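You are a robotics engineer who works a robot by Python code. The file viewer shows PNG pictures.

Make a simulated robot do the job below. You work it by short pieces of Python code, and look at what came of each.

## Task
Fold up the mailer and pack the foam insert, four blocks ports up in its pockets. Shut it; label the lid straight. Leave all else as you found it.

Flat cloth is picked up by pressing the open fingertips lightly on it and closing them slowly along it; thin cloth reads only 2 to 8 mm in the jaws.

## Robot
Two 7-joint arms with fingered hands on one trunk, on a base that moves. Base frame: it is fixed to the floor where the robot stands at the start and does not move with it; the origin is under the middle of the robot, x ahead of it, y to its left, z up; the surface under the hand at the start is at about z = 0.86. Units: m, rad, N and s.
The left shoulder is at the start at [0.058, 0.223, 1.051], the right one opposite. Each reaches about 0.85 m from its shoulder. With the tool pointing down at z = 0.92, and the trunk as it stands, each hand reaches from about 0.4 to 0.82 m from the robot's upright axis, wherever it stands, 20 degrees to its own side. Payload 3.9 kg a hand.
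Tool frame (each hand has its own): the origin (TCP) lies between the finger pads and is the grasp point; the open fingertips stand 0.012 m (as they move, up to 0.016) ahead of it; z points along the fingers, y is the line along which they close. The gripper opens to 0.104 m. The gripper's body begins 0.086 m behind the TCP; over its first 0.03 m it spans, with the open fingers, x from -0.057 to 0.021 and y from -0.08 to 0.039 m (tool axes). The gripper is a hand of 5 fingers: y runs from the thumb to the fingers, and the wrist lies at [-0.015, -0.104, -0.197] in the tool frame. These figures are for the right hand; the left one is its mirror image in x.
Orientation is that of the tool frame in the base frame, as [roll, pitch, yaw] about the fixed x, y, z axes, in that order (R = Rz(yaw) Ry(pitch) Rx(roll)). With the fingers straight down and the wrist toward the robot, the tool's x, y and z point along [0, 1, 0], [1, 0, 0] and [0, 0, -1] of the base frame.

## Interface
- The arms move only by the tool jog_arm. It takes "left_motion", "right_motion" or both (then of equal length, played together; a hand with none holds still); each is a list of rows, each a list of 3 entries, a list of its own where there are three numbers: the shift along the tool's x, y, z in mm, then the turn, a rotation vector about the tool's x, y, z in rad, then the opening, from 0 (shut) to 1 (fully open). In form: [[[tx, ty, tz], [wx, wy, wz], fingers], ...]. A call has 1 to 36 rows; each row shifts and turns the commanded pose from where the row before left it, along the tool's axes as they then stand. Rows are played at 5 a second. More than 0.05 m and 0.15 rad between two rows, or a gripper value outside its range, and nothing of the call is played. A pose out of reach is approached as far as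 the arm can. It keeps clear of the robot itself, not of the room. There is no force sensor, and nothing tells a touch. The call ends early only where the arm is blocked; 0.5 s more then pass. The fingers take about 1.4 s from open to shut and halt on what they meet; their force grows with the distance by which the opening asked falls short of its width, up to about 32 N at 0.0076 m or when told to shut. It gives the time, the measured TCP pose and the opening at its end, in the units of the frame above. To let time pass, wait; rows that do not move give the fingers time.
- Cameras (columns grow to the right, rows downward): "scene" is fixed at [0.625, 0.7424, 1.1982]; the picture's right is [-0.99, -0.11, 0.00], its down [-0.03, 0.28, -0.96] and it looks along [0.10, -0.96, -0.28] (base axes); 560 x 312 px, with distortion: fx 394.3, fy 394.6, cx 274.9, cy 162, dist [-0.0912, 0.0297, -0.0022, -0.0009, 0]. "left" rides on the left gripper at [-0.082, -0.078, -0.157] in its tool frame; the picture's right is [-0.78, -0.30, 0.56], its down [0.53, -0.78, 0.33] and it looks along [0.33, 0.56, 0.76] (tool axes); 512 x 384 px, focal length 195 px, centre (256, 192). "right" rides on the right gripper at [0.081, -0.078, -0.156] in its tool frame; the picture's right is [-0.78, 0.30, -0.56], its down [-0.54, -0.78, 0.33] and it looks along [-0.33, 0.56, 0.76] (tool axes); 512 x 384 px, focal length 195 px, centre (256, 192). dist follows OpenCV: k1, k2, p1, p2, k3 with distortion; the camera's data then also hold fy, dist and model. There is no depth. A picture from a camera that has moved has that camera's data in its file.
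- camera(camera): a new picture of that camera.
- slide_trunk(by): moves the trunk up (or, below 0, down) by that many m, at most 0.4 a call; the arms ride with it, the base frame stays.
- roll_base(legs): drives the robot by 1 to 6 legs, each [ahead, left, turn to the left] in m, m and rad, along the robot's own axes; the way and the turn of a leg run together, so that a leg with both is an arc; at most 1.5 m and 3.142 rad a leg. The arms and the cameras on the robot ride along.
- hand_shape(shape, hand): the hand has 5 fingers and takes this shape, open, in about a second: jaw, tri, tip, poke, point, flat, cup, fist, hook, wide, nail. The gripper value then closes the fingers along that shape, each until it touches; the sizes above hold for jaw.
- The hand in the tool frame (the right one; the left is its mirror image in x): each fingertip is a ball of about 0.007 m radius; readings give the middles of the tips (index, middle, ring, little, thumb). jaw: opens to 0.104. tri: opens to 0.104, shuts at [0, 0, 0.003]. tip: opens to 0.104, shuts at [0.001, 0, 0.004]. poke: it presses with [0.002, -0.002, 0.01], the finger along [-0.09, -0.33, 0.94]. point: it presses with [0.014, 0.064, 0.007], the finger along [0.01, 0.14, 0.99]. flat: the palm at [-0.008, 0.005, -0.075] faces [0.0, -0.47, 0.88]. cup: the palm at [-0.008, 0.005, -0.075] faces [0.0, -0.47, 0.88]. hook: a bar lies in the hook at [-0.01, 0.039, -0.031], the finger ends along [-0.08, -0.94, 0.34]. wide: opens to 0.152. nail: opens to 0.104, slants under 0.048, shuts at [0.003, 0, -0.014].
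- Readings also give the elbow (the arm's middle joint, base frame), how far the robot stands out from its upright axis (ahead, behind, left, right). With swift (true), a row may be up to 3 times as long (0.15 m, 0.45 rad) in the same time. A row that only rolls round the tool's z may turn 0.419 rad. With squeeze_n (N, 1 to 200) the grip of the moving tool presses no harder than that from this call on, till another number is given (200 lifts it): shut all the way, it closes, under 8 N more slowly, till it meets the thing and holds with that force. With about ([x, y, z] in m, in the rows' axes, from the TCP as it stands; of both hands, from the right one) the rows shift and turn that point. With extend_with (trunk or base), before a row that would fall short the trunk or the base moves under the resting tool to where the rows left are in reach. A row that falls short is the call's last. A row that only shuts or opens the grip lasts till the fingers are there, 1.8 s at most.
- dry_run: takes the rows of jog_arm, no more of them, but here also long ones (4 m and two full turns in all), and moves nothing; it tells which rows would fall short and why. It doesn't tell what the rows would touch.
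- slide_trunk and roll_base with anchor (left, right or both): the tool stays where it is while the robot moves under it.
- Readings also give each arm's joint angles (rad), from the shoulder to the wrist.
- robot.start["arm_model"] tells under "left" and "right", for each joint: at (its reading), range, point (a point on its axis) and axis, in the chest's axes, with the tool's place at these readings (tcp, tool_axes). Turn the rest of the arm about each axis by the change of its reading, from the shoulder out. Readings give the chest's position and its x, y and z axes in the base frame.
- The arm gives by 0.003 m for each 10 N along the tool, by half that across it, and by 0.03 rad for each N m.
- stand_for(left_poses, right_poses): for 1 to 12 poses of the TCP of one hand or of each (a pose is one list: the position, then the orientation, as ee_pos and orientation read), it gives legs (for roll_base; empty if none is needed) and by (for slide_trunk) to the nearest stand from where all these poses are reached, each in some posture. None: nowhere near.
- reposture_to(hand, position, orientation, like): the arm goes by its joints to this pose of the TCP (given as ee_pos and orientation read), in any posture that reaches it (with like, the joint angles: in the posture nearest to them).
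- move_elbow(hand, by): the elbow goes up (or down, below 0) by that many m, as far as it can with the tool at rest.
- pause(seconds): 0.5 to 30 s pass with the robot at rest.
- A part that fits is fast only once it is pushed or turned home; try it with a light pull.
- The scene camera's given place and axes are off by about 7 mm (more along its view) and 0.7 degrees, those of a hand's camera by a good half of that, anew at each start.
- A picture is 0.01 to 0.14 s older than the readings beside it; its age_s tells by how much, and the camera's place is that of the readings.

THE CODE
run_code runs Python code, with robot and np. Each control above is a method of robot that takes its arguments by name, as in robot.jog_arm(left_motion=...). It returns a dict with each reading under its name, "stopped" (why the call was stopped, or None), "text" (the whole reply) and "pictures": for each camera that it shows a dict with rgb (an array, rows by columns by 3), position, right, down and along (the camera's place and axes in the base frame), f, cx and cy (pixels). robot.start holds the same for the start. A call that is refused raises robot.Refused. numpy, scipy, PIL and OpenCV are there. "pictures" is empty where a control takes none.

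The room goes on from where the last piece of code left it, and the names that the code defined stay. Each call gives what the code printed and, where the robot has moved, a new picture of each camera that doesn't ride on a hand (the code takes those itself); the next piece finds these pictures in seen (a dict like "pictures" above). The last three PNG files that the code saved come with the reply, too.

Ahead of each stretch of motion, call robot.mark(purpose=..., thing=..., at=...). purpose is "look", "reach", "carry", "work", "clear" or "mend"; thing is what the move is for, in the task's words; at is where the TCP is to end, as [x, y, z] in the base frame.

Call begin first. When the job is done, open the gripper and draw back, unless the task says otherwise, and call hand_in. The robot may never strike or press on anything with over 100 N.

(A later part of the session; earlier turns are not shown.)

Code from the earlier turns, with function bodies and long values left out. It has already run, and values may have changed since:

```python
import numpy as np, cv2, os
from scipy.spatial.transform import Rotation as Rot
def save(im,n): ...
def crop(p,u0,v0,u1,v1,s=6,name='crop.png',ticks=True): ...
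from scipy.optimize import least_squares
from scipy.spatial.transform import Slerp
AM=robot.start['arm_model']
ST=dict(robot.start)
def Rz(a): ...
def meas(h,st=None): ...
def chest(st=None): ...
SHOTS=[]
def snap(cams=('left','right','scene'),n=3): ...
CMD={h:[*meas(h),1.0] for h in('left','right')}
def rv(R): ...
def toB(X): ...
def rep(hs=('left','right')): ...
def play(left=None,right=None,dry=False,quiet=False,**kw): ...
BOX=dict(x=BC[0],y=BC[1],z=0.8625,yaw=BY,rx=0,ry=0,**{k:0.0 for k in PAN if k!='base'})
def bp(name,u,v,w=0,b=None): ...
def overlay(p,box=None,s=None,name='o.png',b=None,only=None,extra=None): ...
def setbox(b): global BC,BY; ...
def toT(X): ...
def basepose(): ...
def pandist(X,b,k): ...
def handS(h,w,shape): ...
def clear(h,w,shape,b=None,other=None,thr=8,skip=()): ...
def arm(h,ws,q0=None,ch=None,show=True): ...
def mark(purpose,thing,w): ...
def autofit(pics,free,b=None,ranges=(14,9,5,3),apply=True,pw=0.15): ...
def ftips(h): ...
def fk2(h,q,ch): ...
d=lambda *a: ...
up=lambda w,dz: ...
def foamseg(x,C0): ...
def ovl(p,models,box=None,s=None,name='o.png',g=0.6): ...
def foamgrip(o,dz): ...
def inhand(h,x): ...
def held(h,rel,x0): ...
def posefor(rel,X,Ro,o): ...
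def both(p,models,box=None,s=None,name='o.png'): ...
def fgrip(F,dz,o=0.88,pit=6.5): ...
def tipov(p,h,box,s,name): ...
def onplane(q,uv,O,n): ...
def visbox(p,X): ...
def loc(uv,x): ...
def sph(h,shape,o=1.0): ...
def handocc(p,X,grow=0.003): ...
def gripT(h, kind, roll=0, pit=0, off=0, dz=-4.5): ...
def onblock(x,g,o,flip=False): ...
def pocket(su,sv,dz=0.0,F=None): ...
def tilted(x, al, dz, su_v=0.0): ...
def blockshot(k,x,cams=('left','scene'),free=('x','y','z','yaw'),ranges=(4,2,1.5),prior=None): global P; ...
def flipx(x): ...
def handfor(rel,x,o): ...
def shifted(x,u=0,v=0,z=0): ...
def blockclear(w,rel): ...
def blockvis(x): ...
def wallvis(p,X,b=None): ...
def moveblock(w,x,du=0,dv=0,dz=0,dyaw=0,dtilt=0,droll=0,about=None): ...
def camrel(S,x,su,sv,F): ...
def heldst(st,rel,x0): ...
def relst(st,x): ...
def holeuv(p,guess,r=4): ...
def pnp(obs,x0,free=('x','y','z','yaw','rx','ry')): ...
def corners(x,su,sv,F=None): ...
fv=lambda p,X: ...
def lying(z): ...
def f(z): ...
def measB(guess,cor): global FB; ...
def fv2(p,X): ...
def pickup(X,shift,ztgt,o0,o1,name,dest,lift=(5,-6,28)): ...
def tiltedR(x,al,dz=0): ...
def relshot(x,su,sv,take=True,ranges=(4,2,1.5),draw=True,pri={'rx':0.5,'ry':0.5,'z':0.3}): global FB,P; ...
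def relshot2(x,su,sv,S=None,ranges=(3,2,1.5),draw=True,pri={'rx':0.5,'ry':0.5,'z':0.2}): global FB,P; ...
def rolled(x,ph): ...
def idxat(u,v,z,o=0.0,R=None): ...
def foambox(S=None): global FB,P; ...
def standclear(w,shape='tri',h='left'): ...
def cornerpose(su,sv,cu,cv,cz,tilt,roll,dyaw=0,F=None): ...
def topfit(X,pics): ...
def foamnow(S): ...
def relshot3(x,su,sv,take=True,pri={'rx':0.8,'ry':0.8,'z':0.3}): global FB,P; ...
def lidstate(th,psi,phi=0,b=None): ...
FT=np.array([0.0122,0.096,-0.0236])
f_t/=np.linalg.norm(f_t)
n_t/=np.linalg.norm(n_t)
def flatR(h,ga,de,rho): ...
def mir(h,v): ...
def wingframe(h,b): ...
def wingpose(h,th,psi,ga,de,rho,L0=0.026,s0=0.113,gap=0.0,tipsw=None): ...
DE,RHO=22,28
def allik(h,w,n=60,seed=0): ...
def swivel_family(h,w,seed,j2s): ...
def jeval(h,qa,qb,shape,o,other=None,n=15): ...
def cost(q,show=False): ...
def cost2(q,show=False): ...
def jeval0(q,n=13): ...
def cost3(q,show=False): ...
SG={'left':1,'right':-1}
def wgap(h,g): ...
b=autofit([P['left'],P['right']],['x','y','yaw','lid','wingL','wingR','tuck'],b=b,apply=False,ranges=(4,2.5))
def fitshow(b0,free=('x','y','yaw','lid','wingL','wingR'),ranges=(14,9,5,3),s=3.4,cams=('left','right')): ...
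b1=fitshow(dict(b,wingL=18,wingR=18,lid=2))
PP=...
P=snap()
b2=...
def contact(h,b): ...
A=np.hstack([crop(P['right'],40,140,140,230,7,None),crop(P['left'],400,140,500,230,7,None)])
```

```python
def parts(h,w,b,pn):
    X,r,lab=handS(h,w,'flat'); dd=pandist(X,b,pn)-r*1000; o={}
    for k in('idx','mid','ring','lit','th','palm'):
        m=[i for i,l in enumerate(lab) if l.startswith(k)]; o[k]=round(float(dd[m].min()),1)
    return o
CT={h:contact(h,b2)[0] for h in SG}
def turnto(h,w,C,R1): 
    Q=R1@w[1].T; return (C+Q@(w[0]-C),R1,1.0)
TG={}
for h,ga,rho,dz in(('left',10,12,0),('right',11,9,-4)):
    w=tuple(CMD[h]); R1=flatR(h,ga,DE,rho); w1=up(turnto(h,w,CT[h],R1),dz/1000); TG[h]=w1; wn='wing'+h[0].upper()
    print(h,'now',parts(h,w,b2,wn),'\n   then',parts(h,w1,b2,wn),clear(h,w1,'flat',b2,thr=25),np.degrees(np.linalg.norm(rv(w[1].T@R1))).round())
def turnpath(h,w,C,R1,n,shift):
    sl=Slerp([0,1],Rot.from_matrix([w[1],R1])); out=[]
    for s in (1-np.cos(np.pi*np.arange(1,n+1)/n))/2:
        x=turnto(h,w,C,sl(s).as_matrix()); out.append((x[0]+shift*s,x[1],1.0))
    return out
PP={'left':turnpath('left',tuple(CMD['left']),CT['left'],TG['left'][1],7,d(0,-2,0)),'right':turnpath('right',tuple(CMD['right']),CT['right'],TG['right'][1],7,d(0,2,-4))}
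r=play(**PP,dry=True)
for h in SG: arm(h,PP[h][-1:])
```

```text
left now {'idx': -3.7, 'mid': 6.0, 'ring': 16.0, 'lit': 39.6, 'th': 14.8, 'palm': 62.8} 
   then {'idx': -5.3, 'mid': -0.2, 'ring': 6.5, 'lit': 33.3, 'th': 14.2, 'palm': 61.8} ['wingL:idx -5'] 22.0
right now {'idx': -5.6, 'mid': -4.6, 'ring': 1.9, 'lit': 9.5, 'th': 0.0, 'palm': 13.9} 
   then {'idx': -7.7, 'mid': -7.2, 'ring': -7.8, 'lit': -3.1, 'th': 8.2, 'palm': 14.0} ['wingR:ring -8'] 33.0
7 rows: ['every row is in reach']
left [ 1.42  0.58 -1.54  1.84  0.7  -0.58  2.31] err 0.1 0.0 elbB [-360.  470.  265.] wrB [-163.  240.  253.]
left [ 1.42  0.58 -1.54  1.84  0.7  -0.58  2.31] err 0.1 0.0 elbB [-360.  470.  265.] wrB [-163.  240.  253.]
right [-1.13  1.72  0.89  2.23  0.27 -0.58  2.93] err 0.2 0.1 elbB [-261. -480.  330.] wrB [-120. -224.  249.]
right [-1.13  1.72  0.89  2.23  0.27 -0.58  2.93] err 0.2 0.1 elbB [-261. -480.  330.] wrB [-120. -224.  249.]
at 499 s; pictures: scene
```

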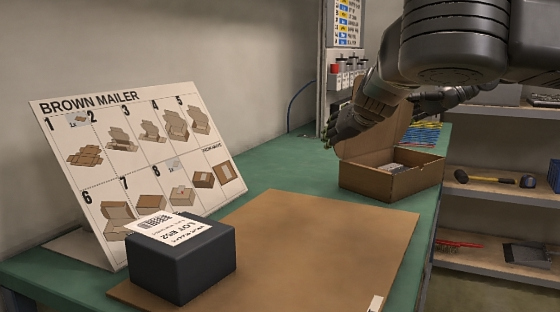

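```python
PP={}
for h,ga,rho,shf in(('left',12,16,d(0,-1.5,0)),('right',13,16,d(0,1.5,-4))):
    w=tuple(CMD[h]); PP[h]=turnpath(h,w,CT[h],flatR(h,ga,DE,rho),5,shf)
    PP[h]+=[(PP[h][-1][0]+d(0,-SG[h]*1.5*k,0),PP[h][-1][1],1.0) for k in(1,2)]
    print(h,parts(h,PP[h][-1],b2,'wing'+h[0].upper()))
r=play(**PP,dry=True)
assert 'every row' in r['text']
mark('mend','lid wings of the mailer',PP['left'][-1])
play(**PP)
print(ST['left_fingertips'][:2],ST['right_fingertips'][:3],ST['right_joint angles'])
P=snap(); b3=fitshow(dict(b2,wingL=12,wingR=16,lid=5))
```

```text
left {'idx': -5.4, 'mid': -2.3, 'ring': 5.0, 'lit': 32.2, 'th': 13.0, 'palm': 60.8}
right {'idx': -7.0, 'mid': -6.6, 'ring': -6.0, 'lit': -2.1, 'th': 4.2, 'palm': 13.5}
7 rows: ['every row is in reach']
left tcpB [ -9.2 111.7 164. ] err [-0.5  3.2  0.7] rot [0.  0.2 1.2] open 0.0001 | idx [ 75.5 168.1 167.2] thumb [ 41.3 158.9 210.3] | tool [-0.0112, 0.0976, -0.0266] [-0.0412, 0.0551, -0.0468] elb [0.5069, 0.3293, 1.1407]
right tcpB [ 33.7 -91.4 160.6] err [ 0.8 -2.7 -0. ] rot [-0.6  0.  -0.5] open 0.0002 | idx [ 119.6 -144.4  165. ] thumb [  86.1 -139.1  206.3] | tool [0.0113, 0.0971, -0.0258] [0.0393, 0.0572, -0.0479] elb [-0.0962, -0.4161, 1.2037]
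[[-0.0112, 0.0976, -0.0266], [0.0112, 0.1068, -0.0191]] [[0.0113, 0.0971, -0.0258], [-0.0119, 0.1064, -0.0203], [-0.0327, 0.0972, -0.0242]] [-0.932, 1.723, 0.693, 2.22, 0.36, -0.546, 2.742]
{'x': 0.4296, 'y': -0.2598, 'yaw': -44.7, 'lid': 7.0, 'wingL': 6.6, 'wingR': 15.6} n 349 med 0.5 centre n,e [ 0.4915 -0.1023]
box shift u,v [-0.1  1.7] theta 5.7
at 501 s; pictures: scene, r.png, l.png
```

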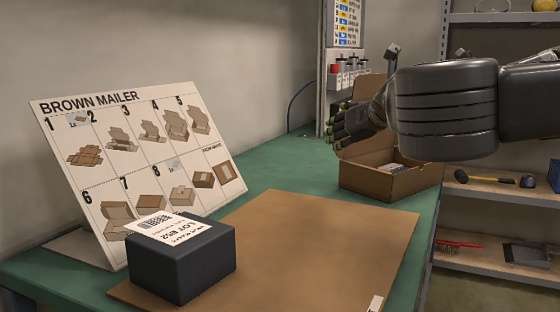

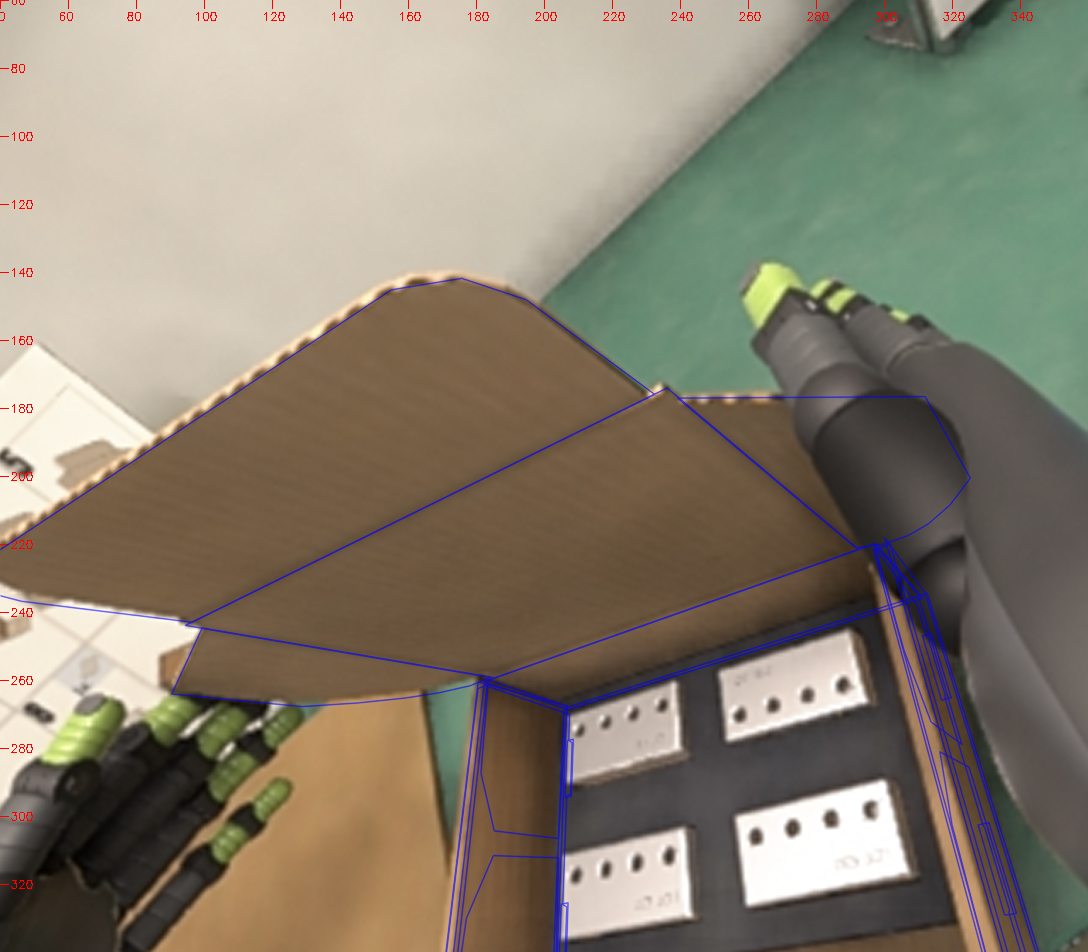

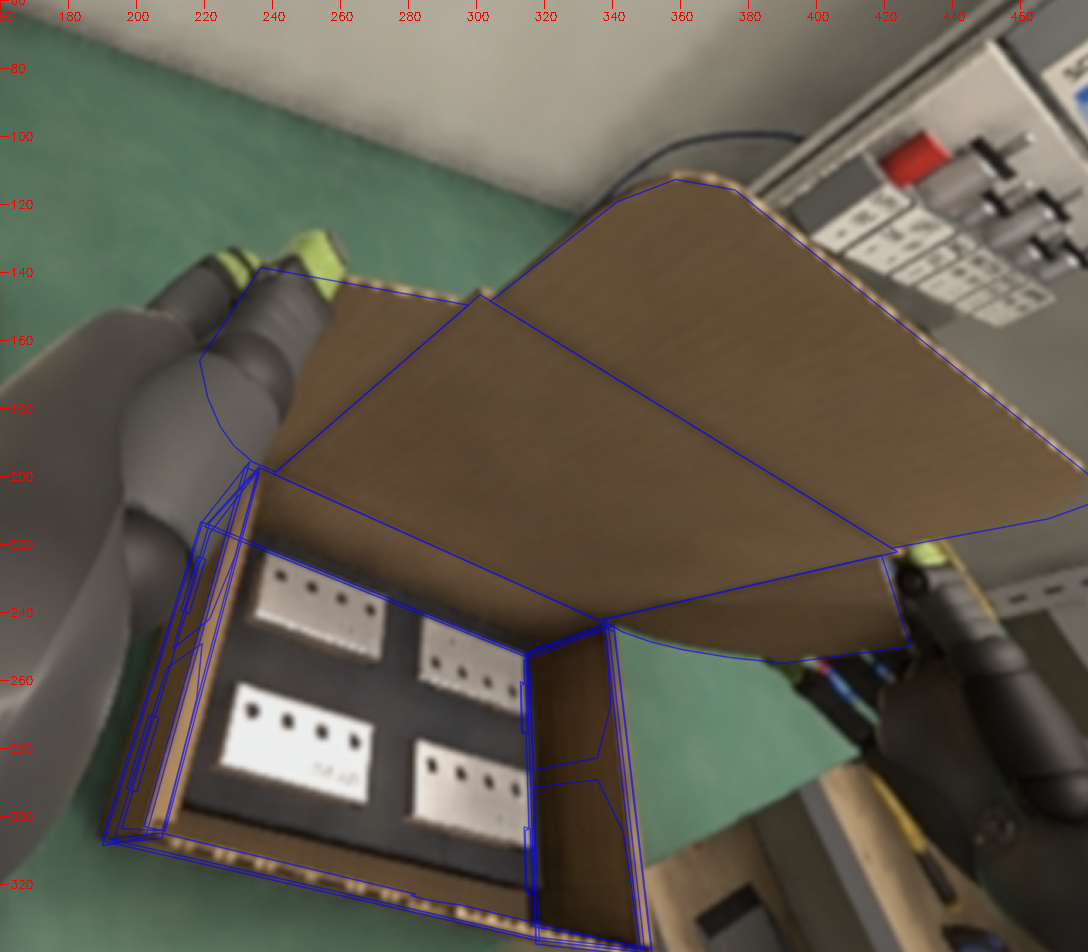

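```python
PP={h:[(CMD[h][0]+d(0,-SG[h]*1.5*k,0),CMD[h][1],1.0) for k in(1,2,3)] for h in SG}
mark('work','lid wings of the mailer',PP['left'][-1])
play(**PP)
print(ST['left_fingertips'][:2],ST['right_fingertips'][:3],ST['right_joint angles'])
def fitshow(b0,free=('x','y','yaw','lid','wingL','wingR'),ranges=(14,9,5,3),cams=('left','right'),s=2.3):
    b=autofit([P[c] for c in cams],list(free),b=b0,apply=False,ranges=ranges)
    print('box shift u,v',(toB(np.array([b['x'],b['y'],0.8625]))*1000)[:2].round(1),'theta',round(b['lid']+b['back']-90,1))
    overlay(P['right'],name='r.png',s=s,b=b); overlay(P['left'],name='l.png',s=s,b=b); return b
P=snap(); b4=fitshow(dict(b3,wingL=12,wingR=26,lid=4))
```

```text
left tcpB [ -6.6 110.8 166.1] err [2.1 6.8 2.8] rot [0.2 0.2 1.6] open 0.0001 | idx [ 77.5 167.4 168.7] thumb [ 43.6 158.3 212.4] | tool [-0.0108, 0.0974, -0.0261] [-0.0412, 0.0551, -0.0468] elb [0.5043, 0.3283, 1.1373]
right tcpB [ 33.7 -87.5 160.4] err [ 0.8 -3.4 -0.2] rot [-0.6 -0.1 -0.6] open 0.0961 | idx [ 118.6 -140.7  166. ] thumb [  86.1 -135.3  206.1] | tool [0.012, 0.096, -0.0267] [0.0393, 0.0572, -0.0479] elb [-0.0953, -0.4181, 1.2049]
[[-0.0108, 0.0974, -0.0261], [0.0112, 0.1068, -0.0191]] [[0.012, 0.096, -0.0267], [-0.0119, 0.1064, -0.0203], [-0.0327, 0.0972, -0.0242]] [-0.942, 1.737, 0.698, 2.22, 0.346, -0.552, 2.768]
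{'x': 0.4293, 'y': -0.2591, 'yaw': -44.6, 'lid': 5.7, 'wingL': 8.7, 'wingR': 25.3} n 347 med 0.57 centre n,e [ 0.491  -0.1018]
box shift u,v [-0.8  1.9] theta 4.4
at 502 s; pictures: scene, r.png, l.png
```

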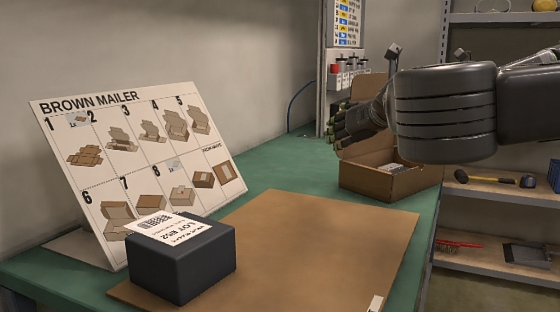

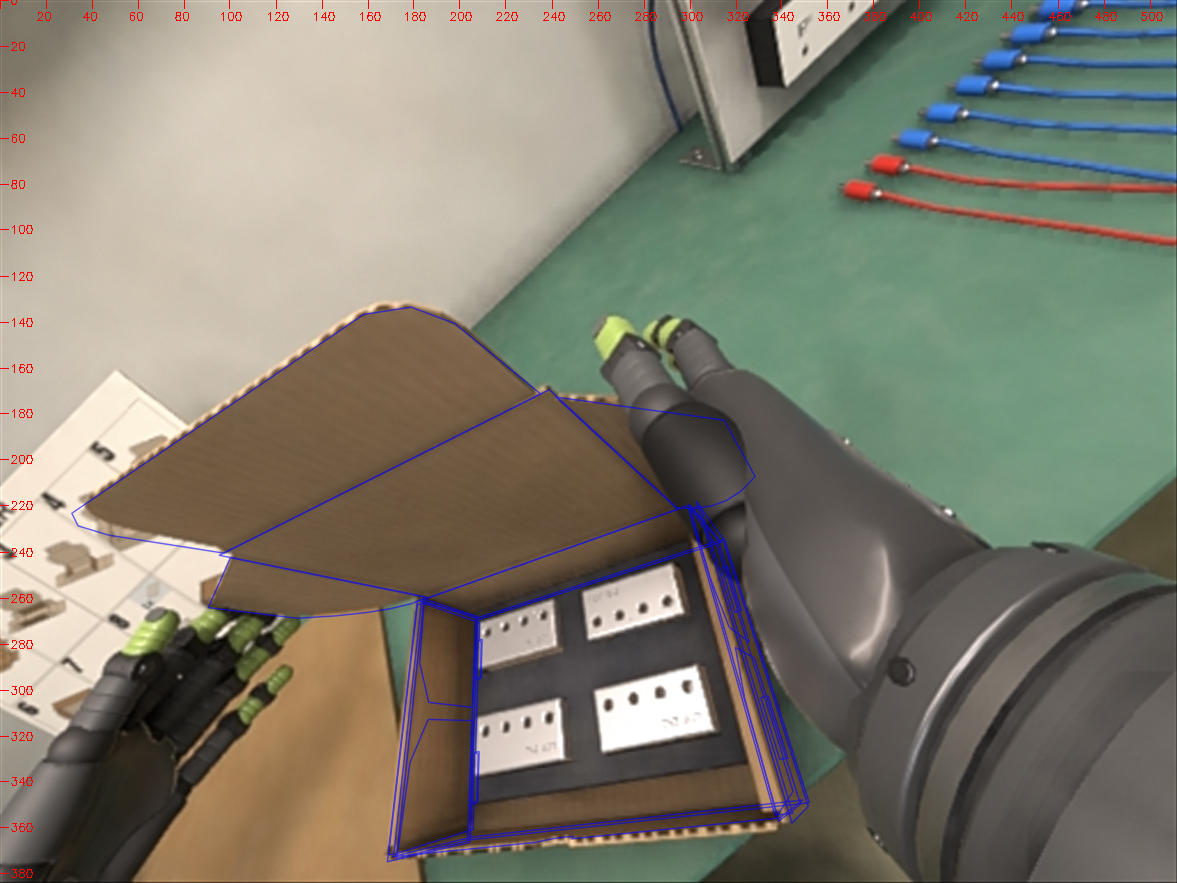

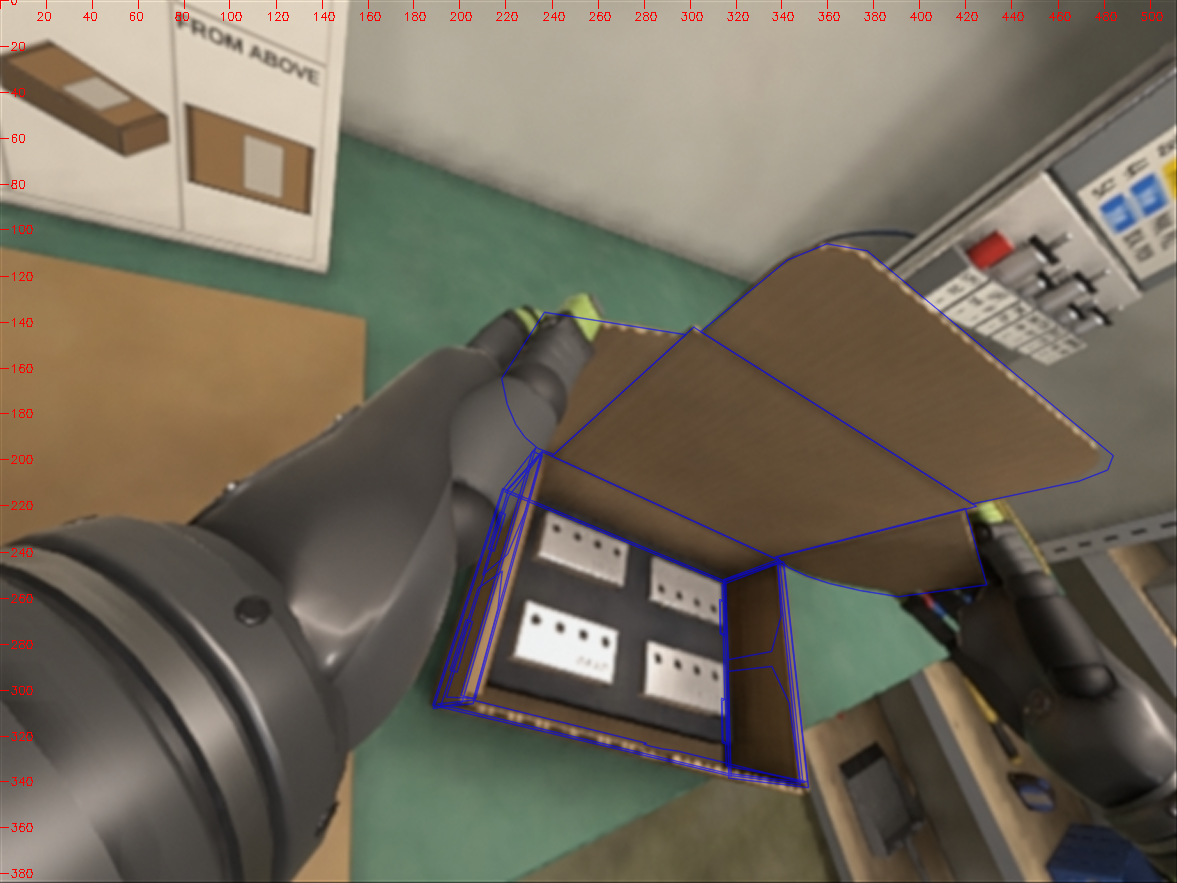

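```python
setbox({k:b4[k] for k in('x','y','yaw')})
b4=autofit([P['left'],P['right']],['x','y','yaw','lid','wingL','wingR','tuck'],b=b4,apply=False,ranges=(4,2.5))
def wstate(th,pl,pr,phi=3,b=None):
    b=dict(b or BOX); b.update(lid=th+(90-b['back']),wingL=pl,wingR=pr,tuck=phi); return b
def edgept(h,b,s,w=0.060):
    O,es,ew,en=wingframe(h,b); return O+es*s+ew*w
wR=tuple(CMD['right']); wm=(*meas('right'),1.0)
print('now',parts('right',wm,b4,'wingR'),parts('left',(*meas('left'),1.0),b4,'wingL'))
E0=edgept('right',b4,0.110); Et=wm[1].T@(E0-wm[0]); print('edge in tool',(Et*1000).round(1),'along finger from tip',((FT-Et)@f_t*1000).round(1),'normal',((Et-FT)@n_t*1000).round(1))
A_=[]
for psi,ga,de,rho,th in((25,13,22,16,4.4),(33,12.5,21,13,4),(42,12,19,10,3.5),(52,11,17,7,3),(62,10,15,5,2.5),(71,9,14,4,2),(78,8,14,3,2),(83,7,14,3,2)):
    b=wstate(th,9,psi); R=flatR('right',ga,de,rho); w=(edgept('right',b,0.110)-R@Et,R,1.0); A_.append(w)
    print(psi,(toB(w[0])*1000).round(),parts('right',w,b,'wingR'),'lid',min(parts('right',w,b,'lid').values()),'tuck',min(parts('right',w,b,'tuck').values()),clear('right',w,'flat',b,thr=15,skip=('lid','tuck','wingR')))
r=play(right=A_,dry=True); arm('right',A_[-1:]);
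for ez,q in swivel_family('right',A_[-1],[0.0,1.0,0.2,2.25,0.6,-0.9,2.0],[80,140,200,260]): print(ez,q.round(2))
```

```text
{'x': 0.4293, 'y': -0.2592, 'yaw': -44.6, 'lid': 5.8, 'wingL': 8.4, 'wingR': 25.1, 'tuck': 2.8} n 346 med 0.51 centre n,e [ 0.491  -0.1019]
now {'idx': -6.4, 'mid': -5.7, 'ring': -2.3, 'lit': 0.5, 'th': 4.9, 'palm': 2.9} {'idx': -6.4, 'mid': 0.6, 'ring': 6.4, 'lit': 31.7, 'th': 15.1, 'palm': 61.7}
edge in tool [ -9.2  31.7 -66.5] along finger from tip 77.8 normal 0.7
25 [ 34. -89. 161.] {'idx': -6.3, 'mid': -5.8, 'ring': -2.6, 'lit': 0.3, 'th': 5.1, 'palm': 2.8} lid 21.0 tuck 25.4 []
33 [ 30. -84. 164.] {'idx': -7.2, 'mid': -6.0, 'ring': -3.1, 'lit': -2.1, 'th': 6.3, 'palm': 3.2} lid 19.2 tuck 23.7 []
42 [ 25. -78. 168.] {'idx': -8.2, 'mid': -6.3, 'ring': -3.5, 'lit': -4.9, 'th': 4.7, 'palm': 3.8} lid 17.2 tuck 21.6 []
52 [ 22. -70. 172.] {'idx': -8.7, 'mid': -6.8, 'ring': -4.8, 'lit': -7.4, 'th': 4.7, 'palm': 4.4} lid 12.7 tuck 17.3 []
62 [ 19. -61. 175.] {'idx': -8.7, 'mid': -7.5, 'ring': -6.0, 'lit': -8.3, 'th': 2.1, 'palm': 5.1} lid 8.4 tuck 12.3 []
71 [ 18. -52. 177.] {'idx': -8.5, 'mid': -8.3, 'ring': -7.3, 'lit': -9.1, 'th': 0.4, 'palm': 5.6} lid 1.6 tuck 8.8 []
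78 [ 18. -45. 178.] {'idx': -10.2, 'mid': -8.9, 'ring': -8.7, 'lit': -9.5, 'th': 0.3, 'palm': 5.5} lid -4.1 tuck 7.0 []
83 [ 18. -40. 178.] {'idx': -10.3, 'mid': -9.3, 'ring': -9.4, 'lit': -9.5, 'th': 0.9, 'palm': 5.4} lid -8.0 tuck 6.6 []
8 rows: ['right hand would fall short: row 4, 5, 6, 7, 8 (row 4: joint 1, 7 at its end (1 is at the shoulder); short by 0.01 m and 0.07 rad; another posture of the arm reaches the last pose; with extend_with the robot looks for a place from which the rows are in reach)']
right [-1.13  1.8   0.95  2.32  0.3  -0.74  2.98] err 20.8 11.0 elbB [-240. -469.  340.] wrB [-141. -191.  271.]
right [-1.13  1.8   0.95  2.32  0.3  -0.74  2.98] err 20.8 11.0 elbB [-240. -469.  340.] wrB [-141. -191.  271.]
80 [ 0.17  0.76 -0.19  2.34  0.22 -0.99  2.24]
140 [ 0.28  1.   -0.4   2.34  0.13 -0.94  2.55]
200 [ 0.53  1.18 -0.73  2.34  0.04 -0.92  2.84]
at 502 s; pictures: scene
```

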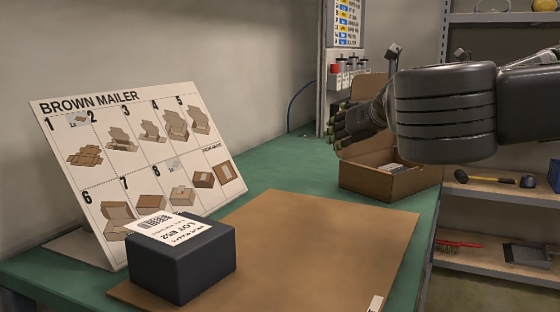

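```python
ch=chest(); print('chest B',(toB(ch[0])*1000).round(),'base',(toB(np.r_[basepose()[:2],0.8625])*1000).round())
def swing(h,w,q,zs,ch):
    rg=np.array(AM[h]['range']); lo,hi=rg[:,0]+0.01,rg[:,1]-0.01; q=np.array(q,float); out=[]
    for ez in zs:
        def f(x):
            a,b,J=fk2(h,x,ch); return np.r_[a-w[0],0.2*rv(b@w[1].T),0.1*(toB(J[3])[2]-ez/1000),0.001*(x-q)]
        q=least_squares(f,np.clip(q,lo+1e-4,hi-1e-4),bounds=(lo,hi)).x; J=fk2(h,q,ch)[2]; out.append(q.copy()); print(ez,q.round(2),(toB(J[3])*1000).round(),round(np.linalg.norm(f(q)[:6])*1000,1))
    return out
print('shoulder',(toB(fk2('right',np.array(ST['right_joint angles']),ch)[2][1])*1000).round())
o=swing('right',wm,ST['right_joint angles'],[330,315,300,285,270,250,220,180,140,100],ch)
```

```text
chest B [-535.   -1.  316.] base [-516.    6.    0.]
shoulder [-426. -199.  315.]
330 [-1.1   1.72  0.86  2.22  0.37 -0.57  2.73] [-260. -482.  331.] 0.0
315 [-1.14  1.72  0.91  2.22  0.38 -0.57  2.71] [-261. -483.  328.] 0.1
300 [-1.14  1.72  0.91  2.22  0.38 -0.57  2.71] [-261. -483.  328.] 0.2
285 [-1.14  1.71  0.91  2.22  0.38 -0.57  2.71] [-261. -483.  328.] 0.2
270 [-1.14  1.71  0.91  2.22  0.38 -0.57  2.71] [-261. -483.  328.] 0.3
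250 [-1.14  1.71  0.91  2.22  0.38 -0.57  2.71] [-261. -483.  328.] 0.4
220 [-1.14  1.71  0.91  2.22  0.38 -0.57  2.71] [-261. -483.  328.] 0.6
180 [-1.14  1.71  0.91  2.22  0.38 -0.57  2.71] [-262. -483.  327.] 0.8
140 [-1.14  1.71  0.91  2.22  0.38 -0.57  2.7 ] [-262. -484.  327.] 1.1
100 [-1.14  1.71  0.91  2.22  0.38 -0.56  2.7 ] [-262. -484.  327.] 1.3
at 502 s; pictures: none, as the robot has not moved
```

```python
qr=np.array(ST['right_joint angles'])
def foldR(ga,de,rho,raise_,psi1=None,th=3,n=7,slide=0):
    psi1=psi1 or 92-ga; out=[]
    for s in np.linspace(0,1,n+1)[1:]:
        k=min(1,s*1.3); b=wstate(4.4+(th-4.4)*s,9,25+(psi1-25)*s); R=flatR('right',13+(ga-13)*k,22+(de-22)*k,16+(rho-16)*k)
        w=(edgept('right',b,0.110+raise_/1000*k)-R@(Et+f_t*slide/1000*s),R,1.0); out.append((w,b))
    return out
for ga,de,rho,rs in((13,22,16,0),(13,22,8,0),(13,30,5,0),(18,22,10,0),(18,30,5,0),(22,22,5,0),(22,30,3,0),(18,12,16,8),(22,12,16,8),(18,16,20,10),(25,16,8,4),(25,25,2,0)):
    o=foldR(ga,de,rho,rs); a=arm('right',[x[0] for x in o],qr,ch,show=False); w,b=o[-1]
    print((ga,de,rho,rs),'q',a[-1][0].round(2),'err',round(a[-1][1]*1000,1),parts('right',w,b,'wingR'),'lid',parts('right',w,b,'lid')['th'],'tuck',min(parts('right',w,b,'tuck').values()),'wall',min(parts('right',w,b,'stripR').values()))
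```

```text
(13, 22, 16, 0) q [-1.04  1.86  0.76  2.33  0.22 -0.72  2.98] err 0.0 {'idx': -7.6, 'mid': -9.2, 'ring': -4.7, 'lit': -0.8, 'th': 7.3, 'palm': 3.8} lid 5.1 tuck 9.3 wall 37.1
(13, 22, 8, 0) q [-1.13  1.81  0.9   2.32  0.29 -0.68  2.98] err 4.8 {'idx': -10.2, 'mid': -9.4, 'ring': -7.8, 'lit': -6.5, 'th': 0.8, 'palm': 3.8} lid 2.9 tuck 6.8 wall 35.8
(13, 30, 5, 0) q [-1.11  1.83  0.92  2.3   0.47 -0.7   2.98] err 0.0 {'idx': -11.2, 'mid': -9.5, 'ring': -8.9, 'lit': -7.5, 'th': -1.5, 'palm': 2.5} lid -1.3 tuck 10.1 wall 32.0
(18, 22, 10, 0) q [-1.04  1.78  0.76  2.3   0.21 -0.56  2.98] err 0.0 {'idx': -9.6, 'mid': -9.4, 'ring': -7.2, 'lit': -5.2, 'th': 2.3, 'palm': 3.8} lid 4.2 tuck 7.8 wall 36.2
(18, 30, 5, 0) q [-0.93  1.81  0.73  2.28  0.53 -0.55  2.88] err 0.0 {'idx': -11.2, 'mid': -9.5, 'ring': -9.0, 'lit': -7.5, 'th': -1.6, 'palm': 2.5} lid -0.8 tuck 10.2 wall 32.2
(22, 22, 5, 0) q [-1.03  1.73  0.76  2.27  0.23 -0.44  2.98] err 0.0 {'idx': -10.8, 'mid': -9.6, 'ring': -9.2, 'lit': -8.8, 'th': -2.0, 'palm': 3.8} lid 2.9 tuck 6.4 wall 35.9
(22, 30, 3, 0) q [-0.88  1.77  0.68  2.25  0.63 -0.46  2.75] err 0.0 {'idx': -11.2, 'mid': -9.6, 'ring': -9.9, 'lit': -7.5, 'th': -3.4, 'palm': 2.6} lid -1.2 tuck 9.9 wall 32.2
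(18, 12, 16, 8) q [-1.13  1.75  0.82  2.32 -0.03 -0.59  2.98] err 3.2 {'idx': -6.1, 'mid': -9.3, 'ring': -5.0, 'lit': -1.6, 'th': 13.5, 'palm': 9.5} lid 12.1 tuck 11.3 wall 51.5
(22, 12, 16, 8) q [-1.13  1.71  0.82  2.29 -0.08 -0.47  2.98] err 1.1 {'idx': -6.1, 'mid': -9.3, 'ring': -5.1, 'lit': -1.8, 'th': 13.5, 'palm': 9.5} lid 12.8 tuck 11.9 wall 51.6
(18, 16, 20, 10) q [-1.03  1.77  0.74  2.32  0.1  -0.6   2.87] err 0.0 {'idx': -4.8, 'mid': -9.2, 'ring': -3.4, 'lit': 1.3, 'th': 14.2, 'palm': 9.4} lid 10.8 tuck 10.4 wall 51.8
(25, 16, 8, 4) q [-1.13  1.68  0.84  2.26  0.06 -0.35  2.98] err 0.9 {'idx': -9.1, 'mid': -9.5, 'ring': -8.2, 'lit': -7.6, 'th': 4.4, 'palm': 7.0} lid 7.2 tuck 7.3 wall 43.7
(25, 25, 2, 0) q [-0.94  1.71  0.7   2.24  0.47 -0.36  2.8 ] err 0.0 {'idx': -11.2, 'mid': -9.7, 'ring': -10.3, 'lit': -7.8, 'th': -4.5, 'palm': 3.4} lid 0.5 tuck 6.9 wall 34.4
at 502 s; pictures: none, as the robot has not moved
```

```python
o=foldR(16,22,18,4,psi1=68,n=7); off=CMD['right'][0]-wm[0]
PP=[(w[0]+off*(1-0.5*(i+1)/len(o)),w[1],1.0) for i,(w,b) in enumerate(o)]
r=play(right=PP,dry=True); assert 'every row' in r['text']
mark('work','right lid wing of the mailer',PP[-1])
play(right=PP); rep(['left'])
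print(ST['left_fingertips'][:2],ST['right_fingertips'],ST['right_joint angles'])
P=snap(); b5=fitshow(wstate(3,9,68))
```

```text
7 rows: ['every row is in reach']
right tcpB [  3.9 -64.4 162.6] err [ 2.4 -7.3  0.6] rot [ 0.1 -0.9 -1.9] open 0.0961 | idx [  90.9 -111.8  166.9] thumb [  58.4 -112.5  209.4] | tool [0.0104, 0.0958, -0.0236] [0.0383, 0.0588, -0.0504] elb [-0.0851, -0.4185, 1.2055]
left tcpB [ -7.2 108.4 164.9] err [0.9 6.3 1.6] rot [0.2 0.3 1.9] open 0.0001 | idx [ 78.2 168.9 168.2] thumb [ 42.7 156.4 211. ] | tool [-0.0112, 0.1001, -0.0288] [-0.0412, 0.0551, -0.0468] elb [0.5061, 0.331, 1.1355]
[[-0.0112, 0.1001, -0.0288], [0.0106, 0.1068, -0.0203]] [[0.0104, 0.0958, -0.0236], [-0.0119, 0.1064, -0.0203], [-0.0327, 0.0972, -0.0242], [-0.0544, 0.0757, -0.0359], [0.0383, 0.0588, -0.0504]] [-0.965, 1.77, 0.714, 2.32, 0.284, -0.637, 2.827]
{'x': 0.4328, 'y': -0.2515, 'yaw': -48.2, 'lid': 6.2, 'wingL': 14.4, 'wingR': 55.3} n 332 med 0.46 centre n,e [ 0.4918 -0.0935]
box shift u,v [-2.8  7.9] theta 4.9
at 504 s; pictures: scene, r.png, l.png
```

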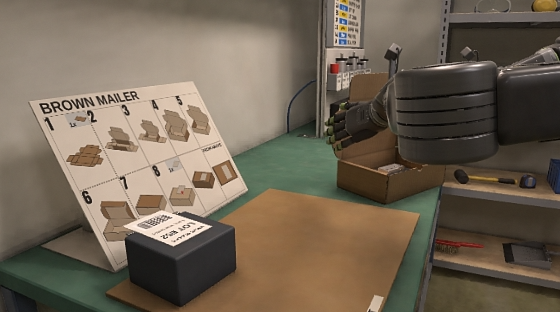

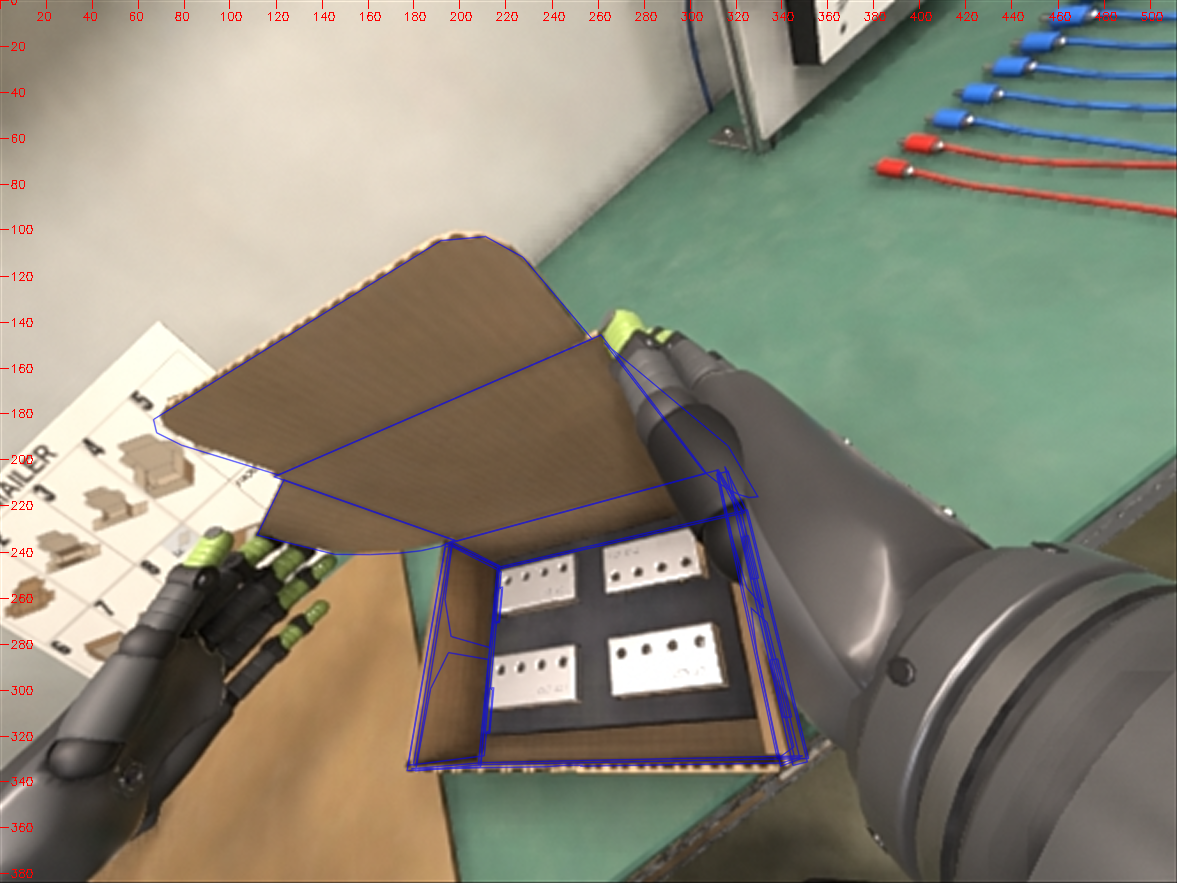

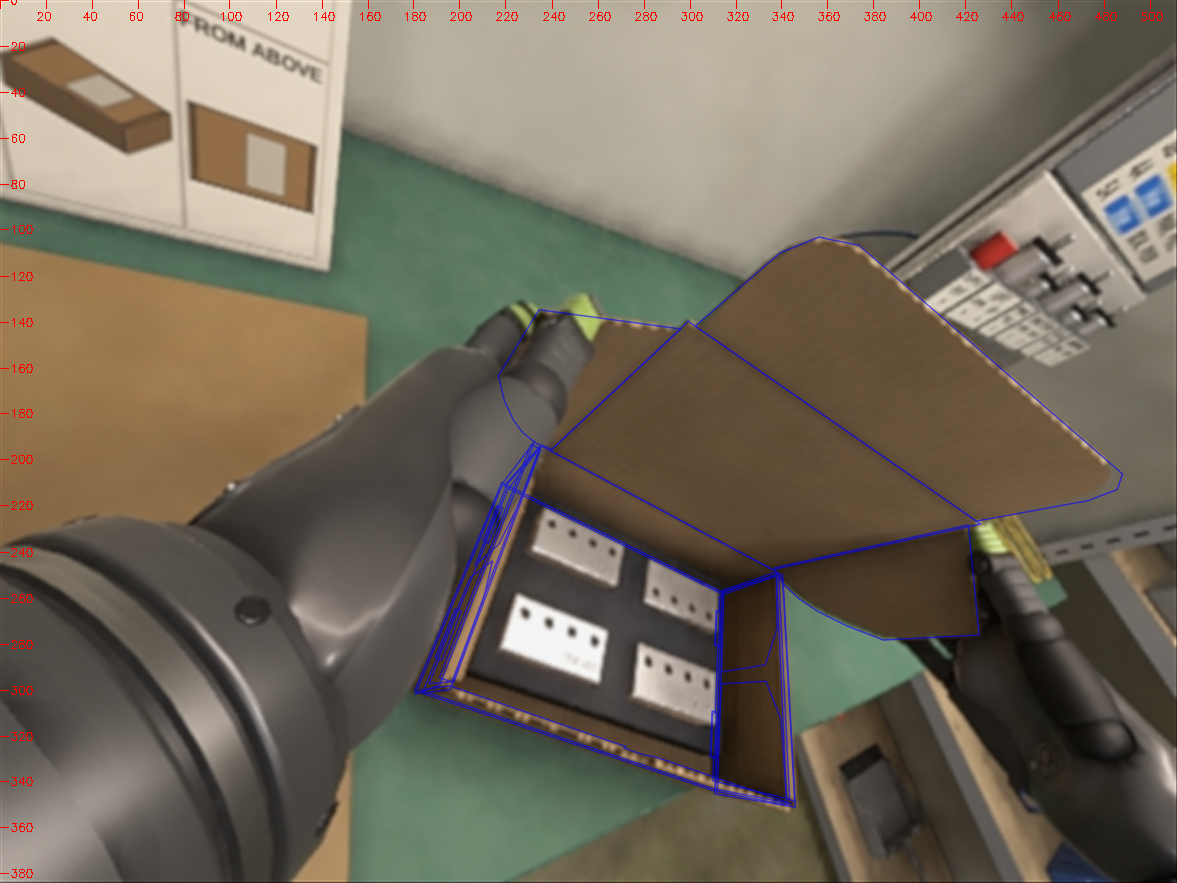

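```python
setbox({k:b5[k] for k in('x','y','yaw')})
print(parts('right',(*meas('right'),1.0),b5,'wingR'),parts('left',(*meas('left'),1.0),b5,'wingL'),contact('left',b5)[2:])
PP=[(CMD['left'][0]+d(-1.6*k,-1.8*k,0),CMD['left'][1],1.0) for k in(1,2,3,4)]
mark('work','left lid wing of the mailer',PP[-1])
play(left=PP); rep(['right'])
print(ST['left_fingertips'],ST['right_fingertips'])
P=snap(); b6=fitshow(wstate(4,28,58))
```

```text
{'idx': -7.5, 'mid': -6.1, 'ring': -1.7, 'lit': 3.1, 'th': -3.9, 'palm': 2.3} {'idx': -5.2, 'mid': -3.2, 'ring': 4.5, 'lit': 32.7, 'th': 15.7, 'palm': 62.9} (np.float64(17.135052916620246), np.float64(1.8690956713624263))
left tcpB [-17.7  87.5 164. ] err [-0.2  1.   0.7] rot [0.1 0.4 0.9] open 0.0961 | idx [ 59.7 133.3 167.5] thumb [ 30.  137.8 210.1] | tool [-0.0155, 0.0874, -0.0149] [-0.0412, 0.0551, -0.0468] elb [0.5054, 0.3258, 1.1342]
right tcpB [ 10.1 -69.1 163.2] err [ 1.8 -4.6  1.2] rot [-0.3 -0.5 -0.9] open 0.0961 | idx [ 100.7 -109.2  167.9] thumb [  64.8 -102.1  214. ] | tool [0.0104, 0.0958, -0.0236] [0.0447, 0.0524, -0.0438] elb [-0.0816, -0.4191, 1.212]
[[-0.0155, 0.0874, -0.0149], [0.0108, 0.1061, -0.0188], [0.0328, 0.097, -0.0234], [0.0543, 0.0761, -0.0363], [-0.0412, 0.0551, -0.0468]] [[0.0104, 0.0958, -0.0236], [-0.0119, 0.1064, -0.0203], [-0.0327, 0.0972, -0.0242], [-0.0544, 0.0757, -0.0359], [0.0447, 0.0524, -0.0438]]
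{'x': 0.453, 'y': -0.2407, 'yaw': -58.3, 'lid': 4.3, 'wingL': 82.1, 'wingR': 33.1} n 332 med 0.59 centre n,e [ 0.5072 -0.0766]
box shift u,v [ 5.4 22.2] theta 3.0
at 506 s; pictures: scene, r.png, l.png
```

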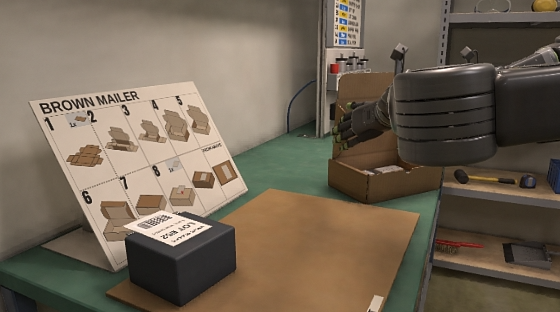

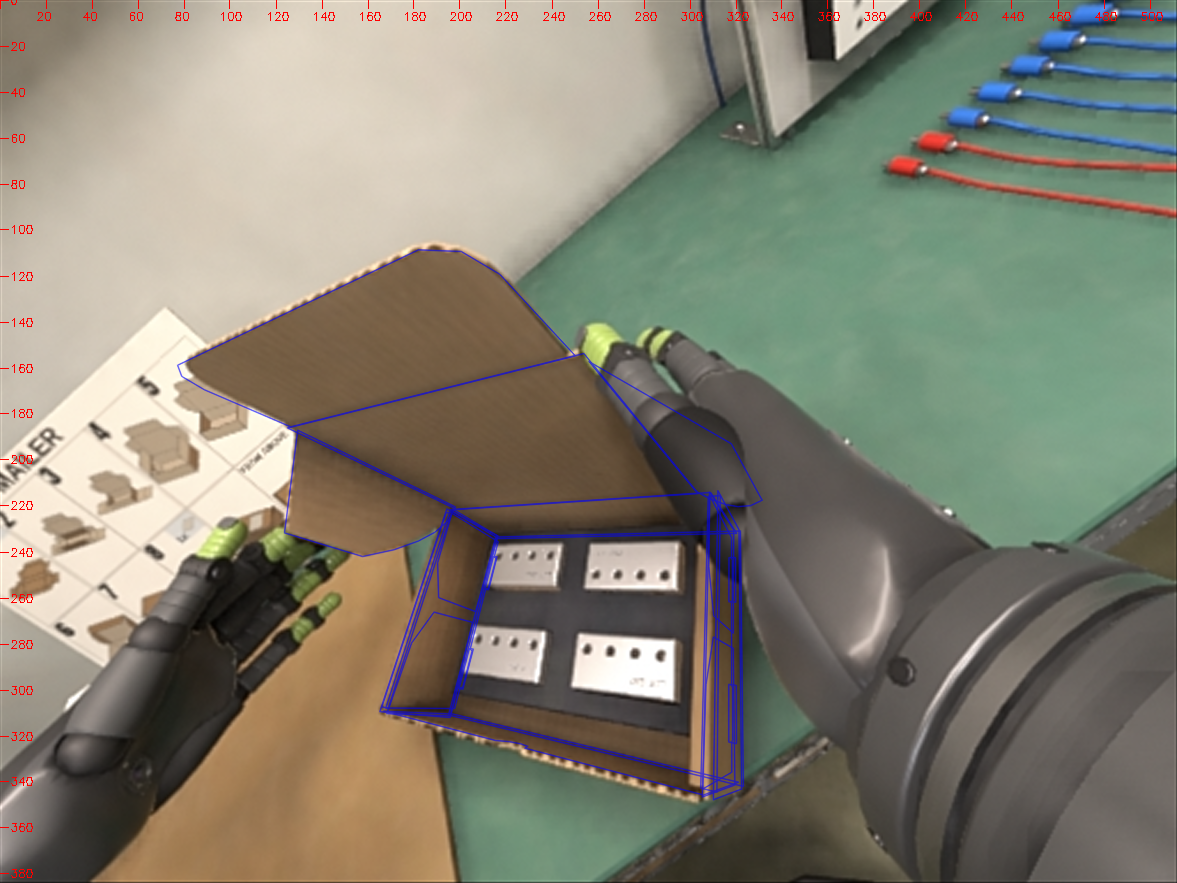

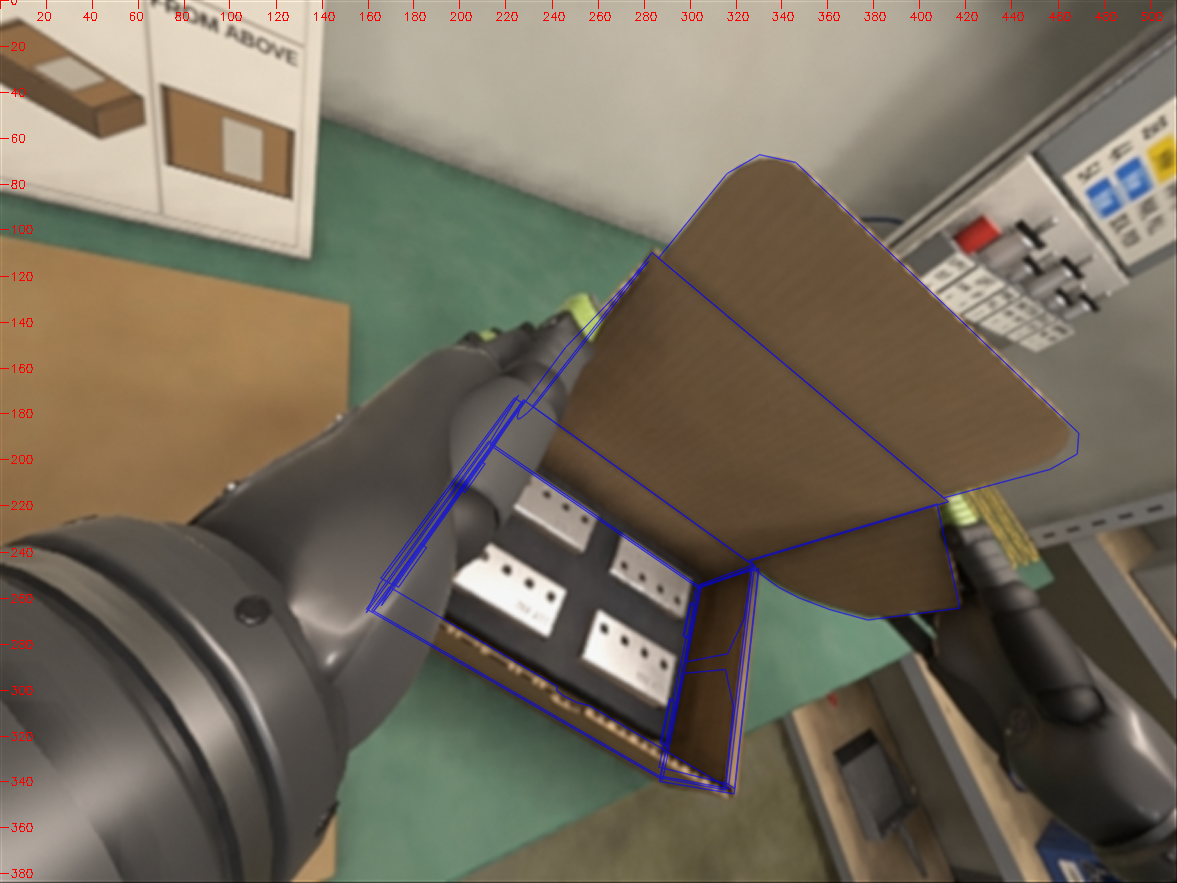

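```python
b6=autofit([P['left'],P['right']],['x','y','yaw','lid','wingL','wingR','tuck'],b=b6,apply=False,ranges=(4,2.5))
setbox({k:b6[k] for k in('x','y','yaw')})
def swn(h,b,X):
    O,es,ew,en=wingframe(h,b); return ((np.atleast_2d(X)-O)@np.array([es,ew,en]).T*1000).round(1)
for h in SG:
    w=(*meas(h),1.0); print(h,parts(h,w,b6,'wing'+h[0].upper()),'tips swn',swn(h,b6,ftips(h)).tolist(),'ga',contact(h,b6)[3].round(1))
wm=(*meas('right'),1.0); E0=edgept('right',b6,0.110); Et2=wm[1].T@(E0-wm[0]); print('edge in tool',(Et2*1000).round(1),((FT-Et2)@f_t*1000).round(1),((Et2-FT)@n_t*1000).round(1))
print([toT(bp('base',u,v,0,b6))[:2].round(3).tolist() for u,v in((-78,-120),(-78,120),(78,120),(78,-120))])
A=np.hstack([crop(SHOTS[-7]['scene'],300,130,470,260,4,None),crop(P['scene'],300,130,470,260,4,None)]); save(A,'a.png')
save(np.hstack([crop(P['right'],70,190,210,330,5,None),crop(P['left'],360,180,500,320,5,None)]),'b.png')
```

```text
{'x': 0.4534, 'y': -0.2411, 'yaw': -58.5, 'lid': 4.6, 'wingL': 84.8, 'wingR': 32.4, 'tuck': 2.4} n 334 med 0.4 centre n,e [ 0.5077 -0.0769]
left {'idx': 8.6, 'mid': 16.9, 'ring': 23.1, 'lit': 37.8, 'th': 16.2, 'palm': 60.4} tips swn [[101.7, 39.9, 8.2], [76.6, 40.9, 28.8], [62.0, 60.2, 30.9], [54.4, 91.9, 31.1], [146.0, 67.3, 4.9]] ga 6.0
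right {'idx': -3.8, 'mid': -6.5, 'ring': -1.4, 'lit': 1.5, 'th': 0.9, 'palm': -0.3} tips swn [[97.3, -19.0, 40.4], [74.2, -15.2, 49.0], [60.0, 2.3, 44.1], [51.2, 31.7, 32.6], [145.5, -1.5, 11.4]] ga 28.7
edge in tool [-16.1  22.  -67. ] 86.3 5.8
[[0.372, -0.121], [0.523, 0.065], [0.644, -0.033], [0.493, -0.219]]
at 506 s; pictures: a.png, b.png
```

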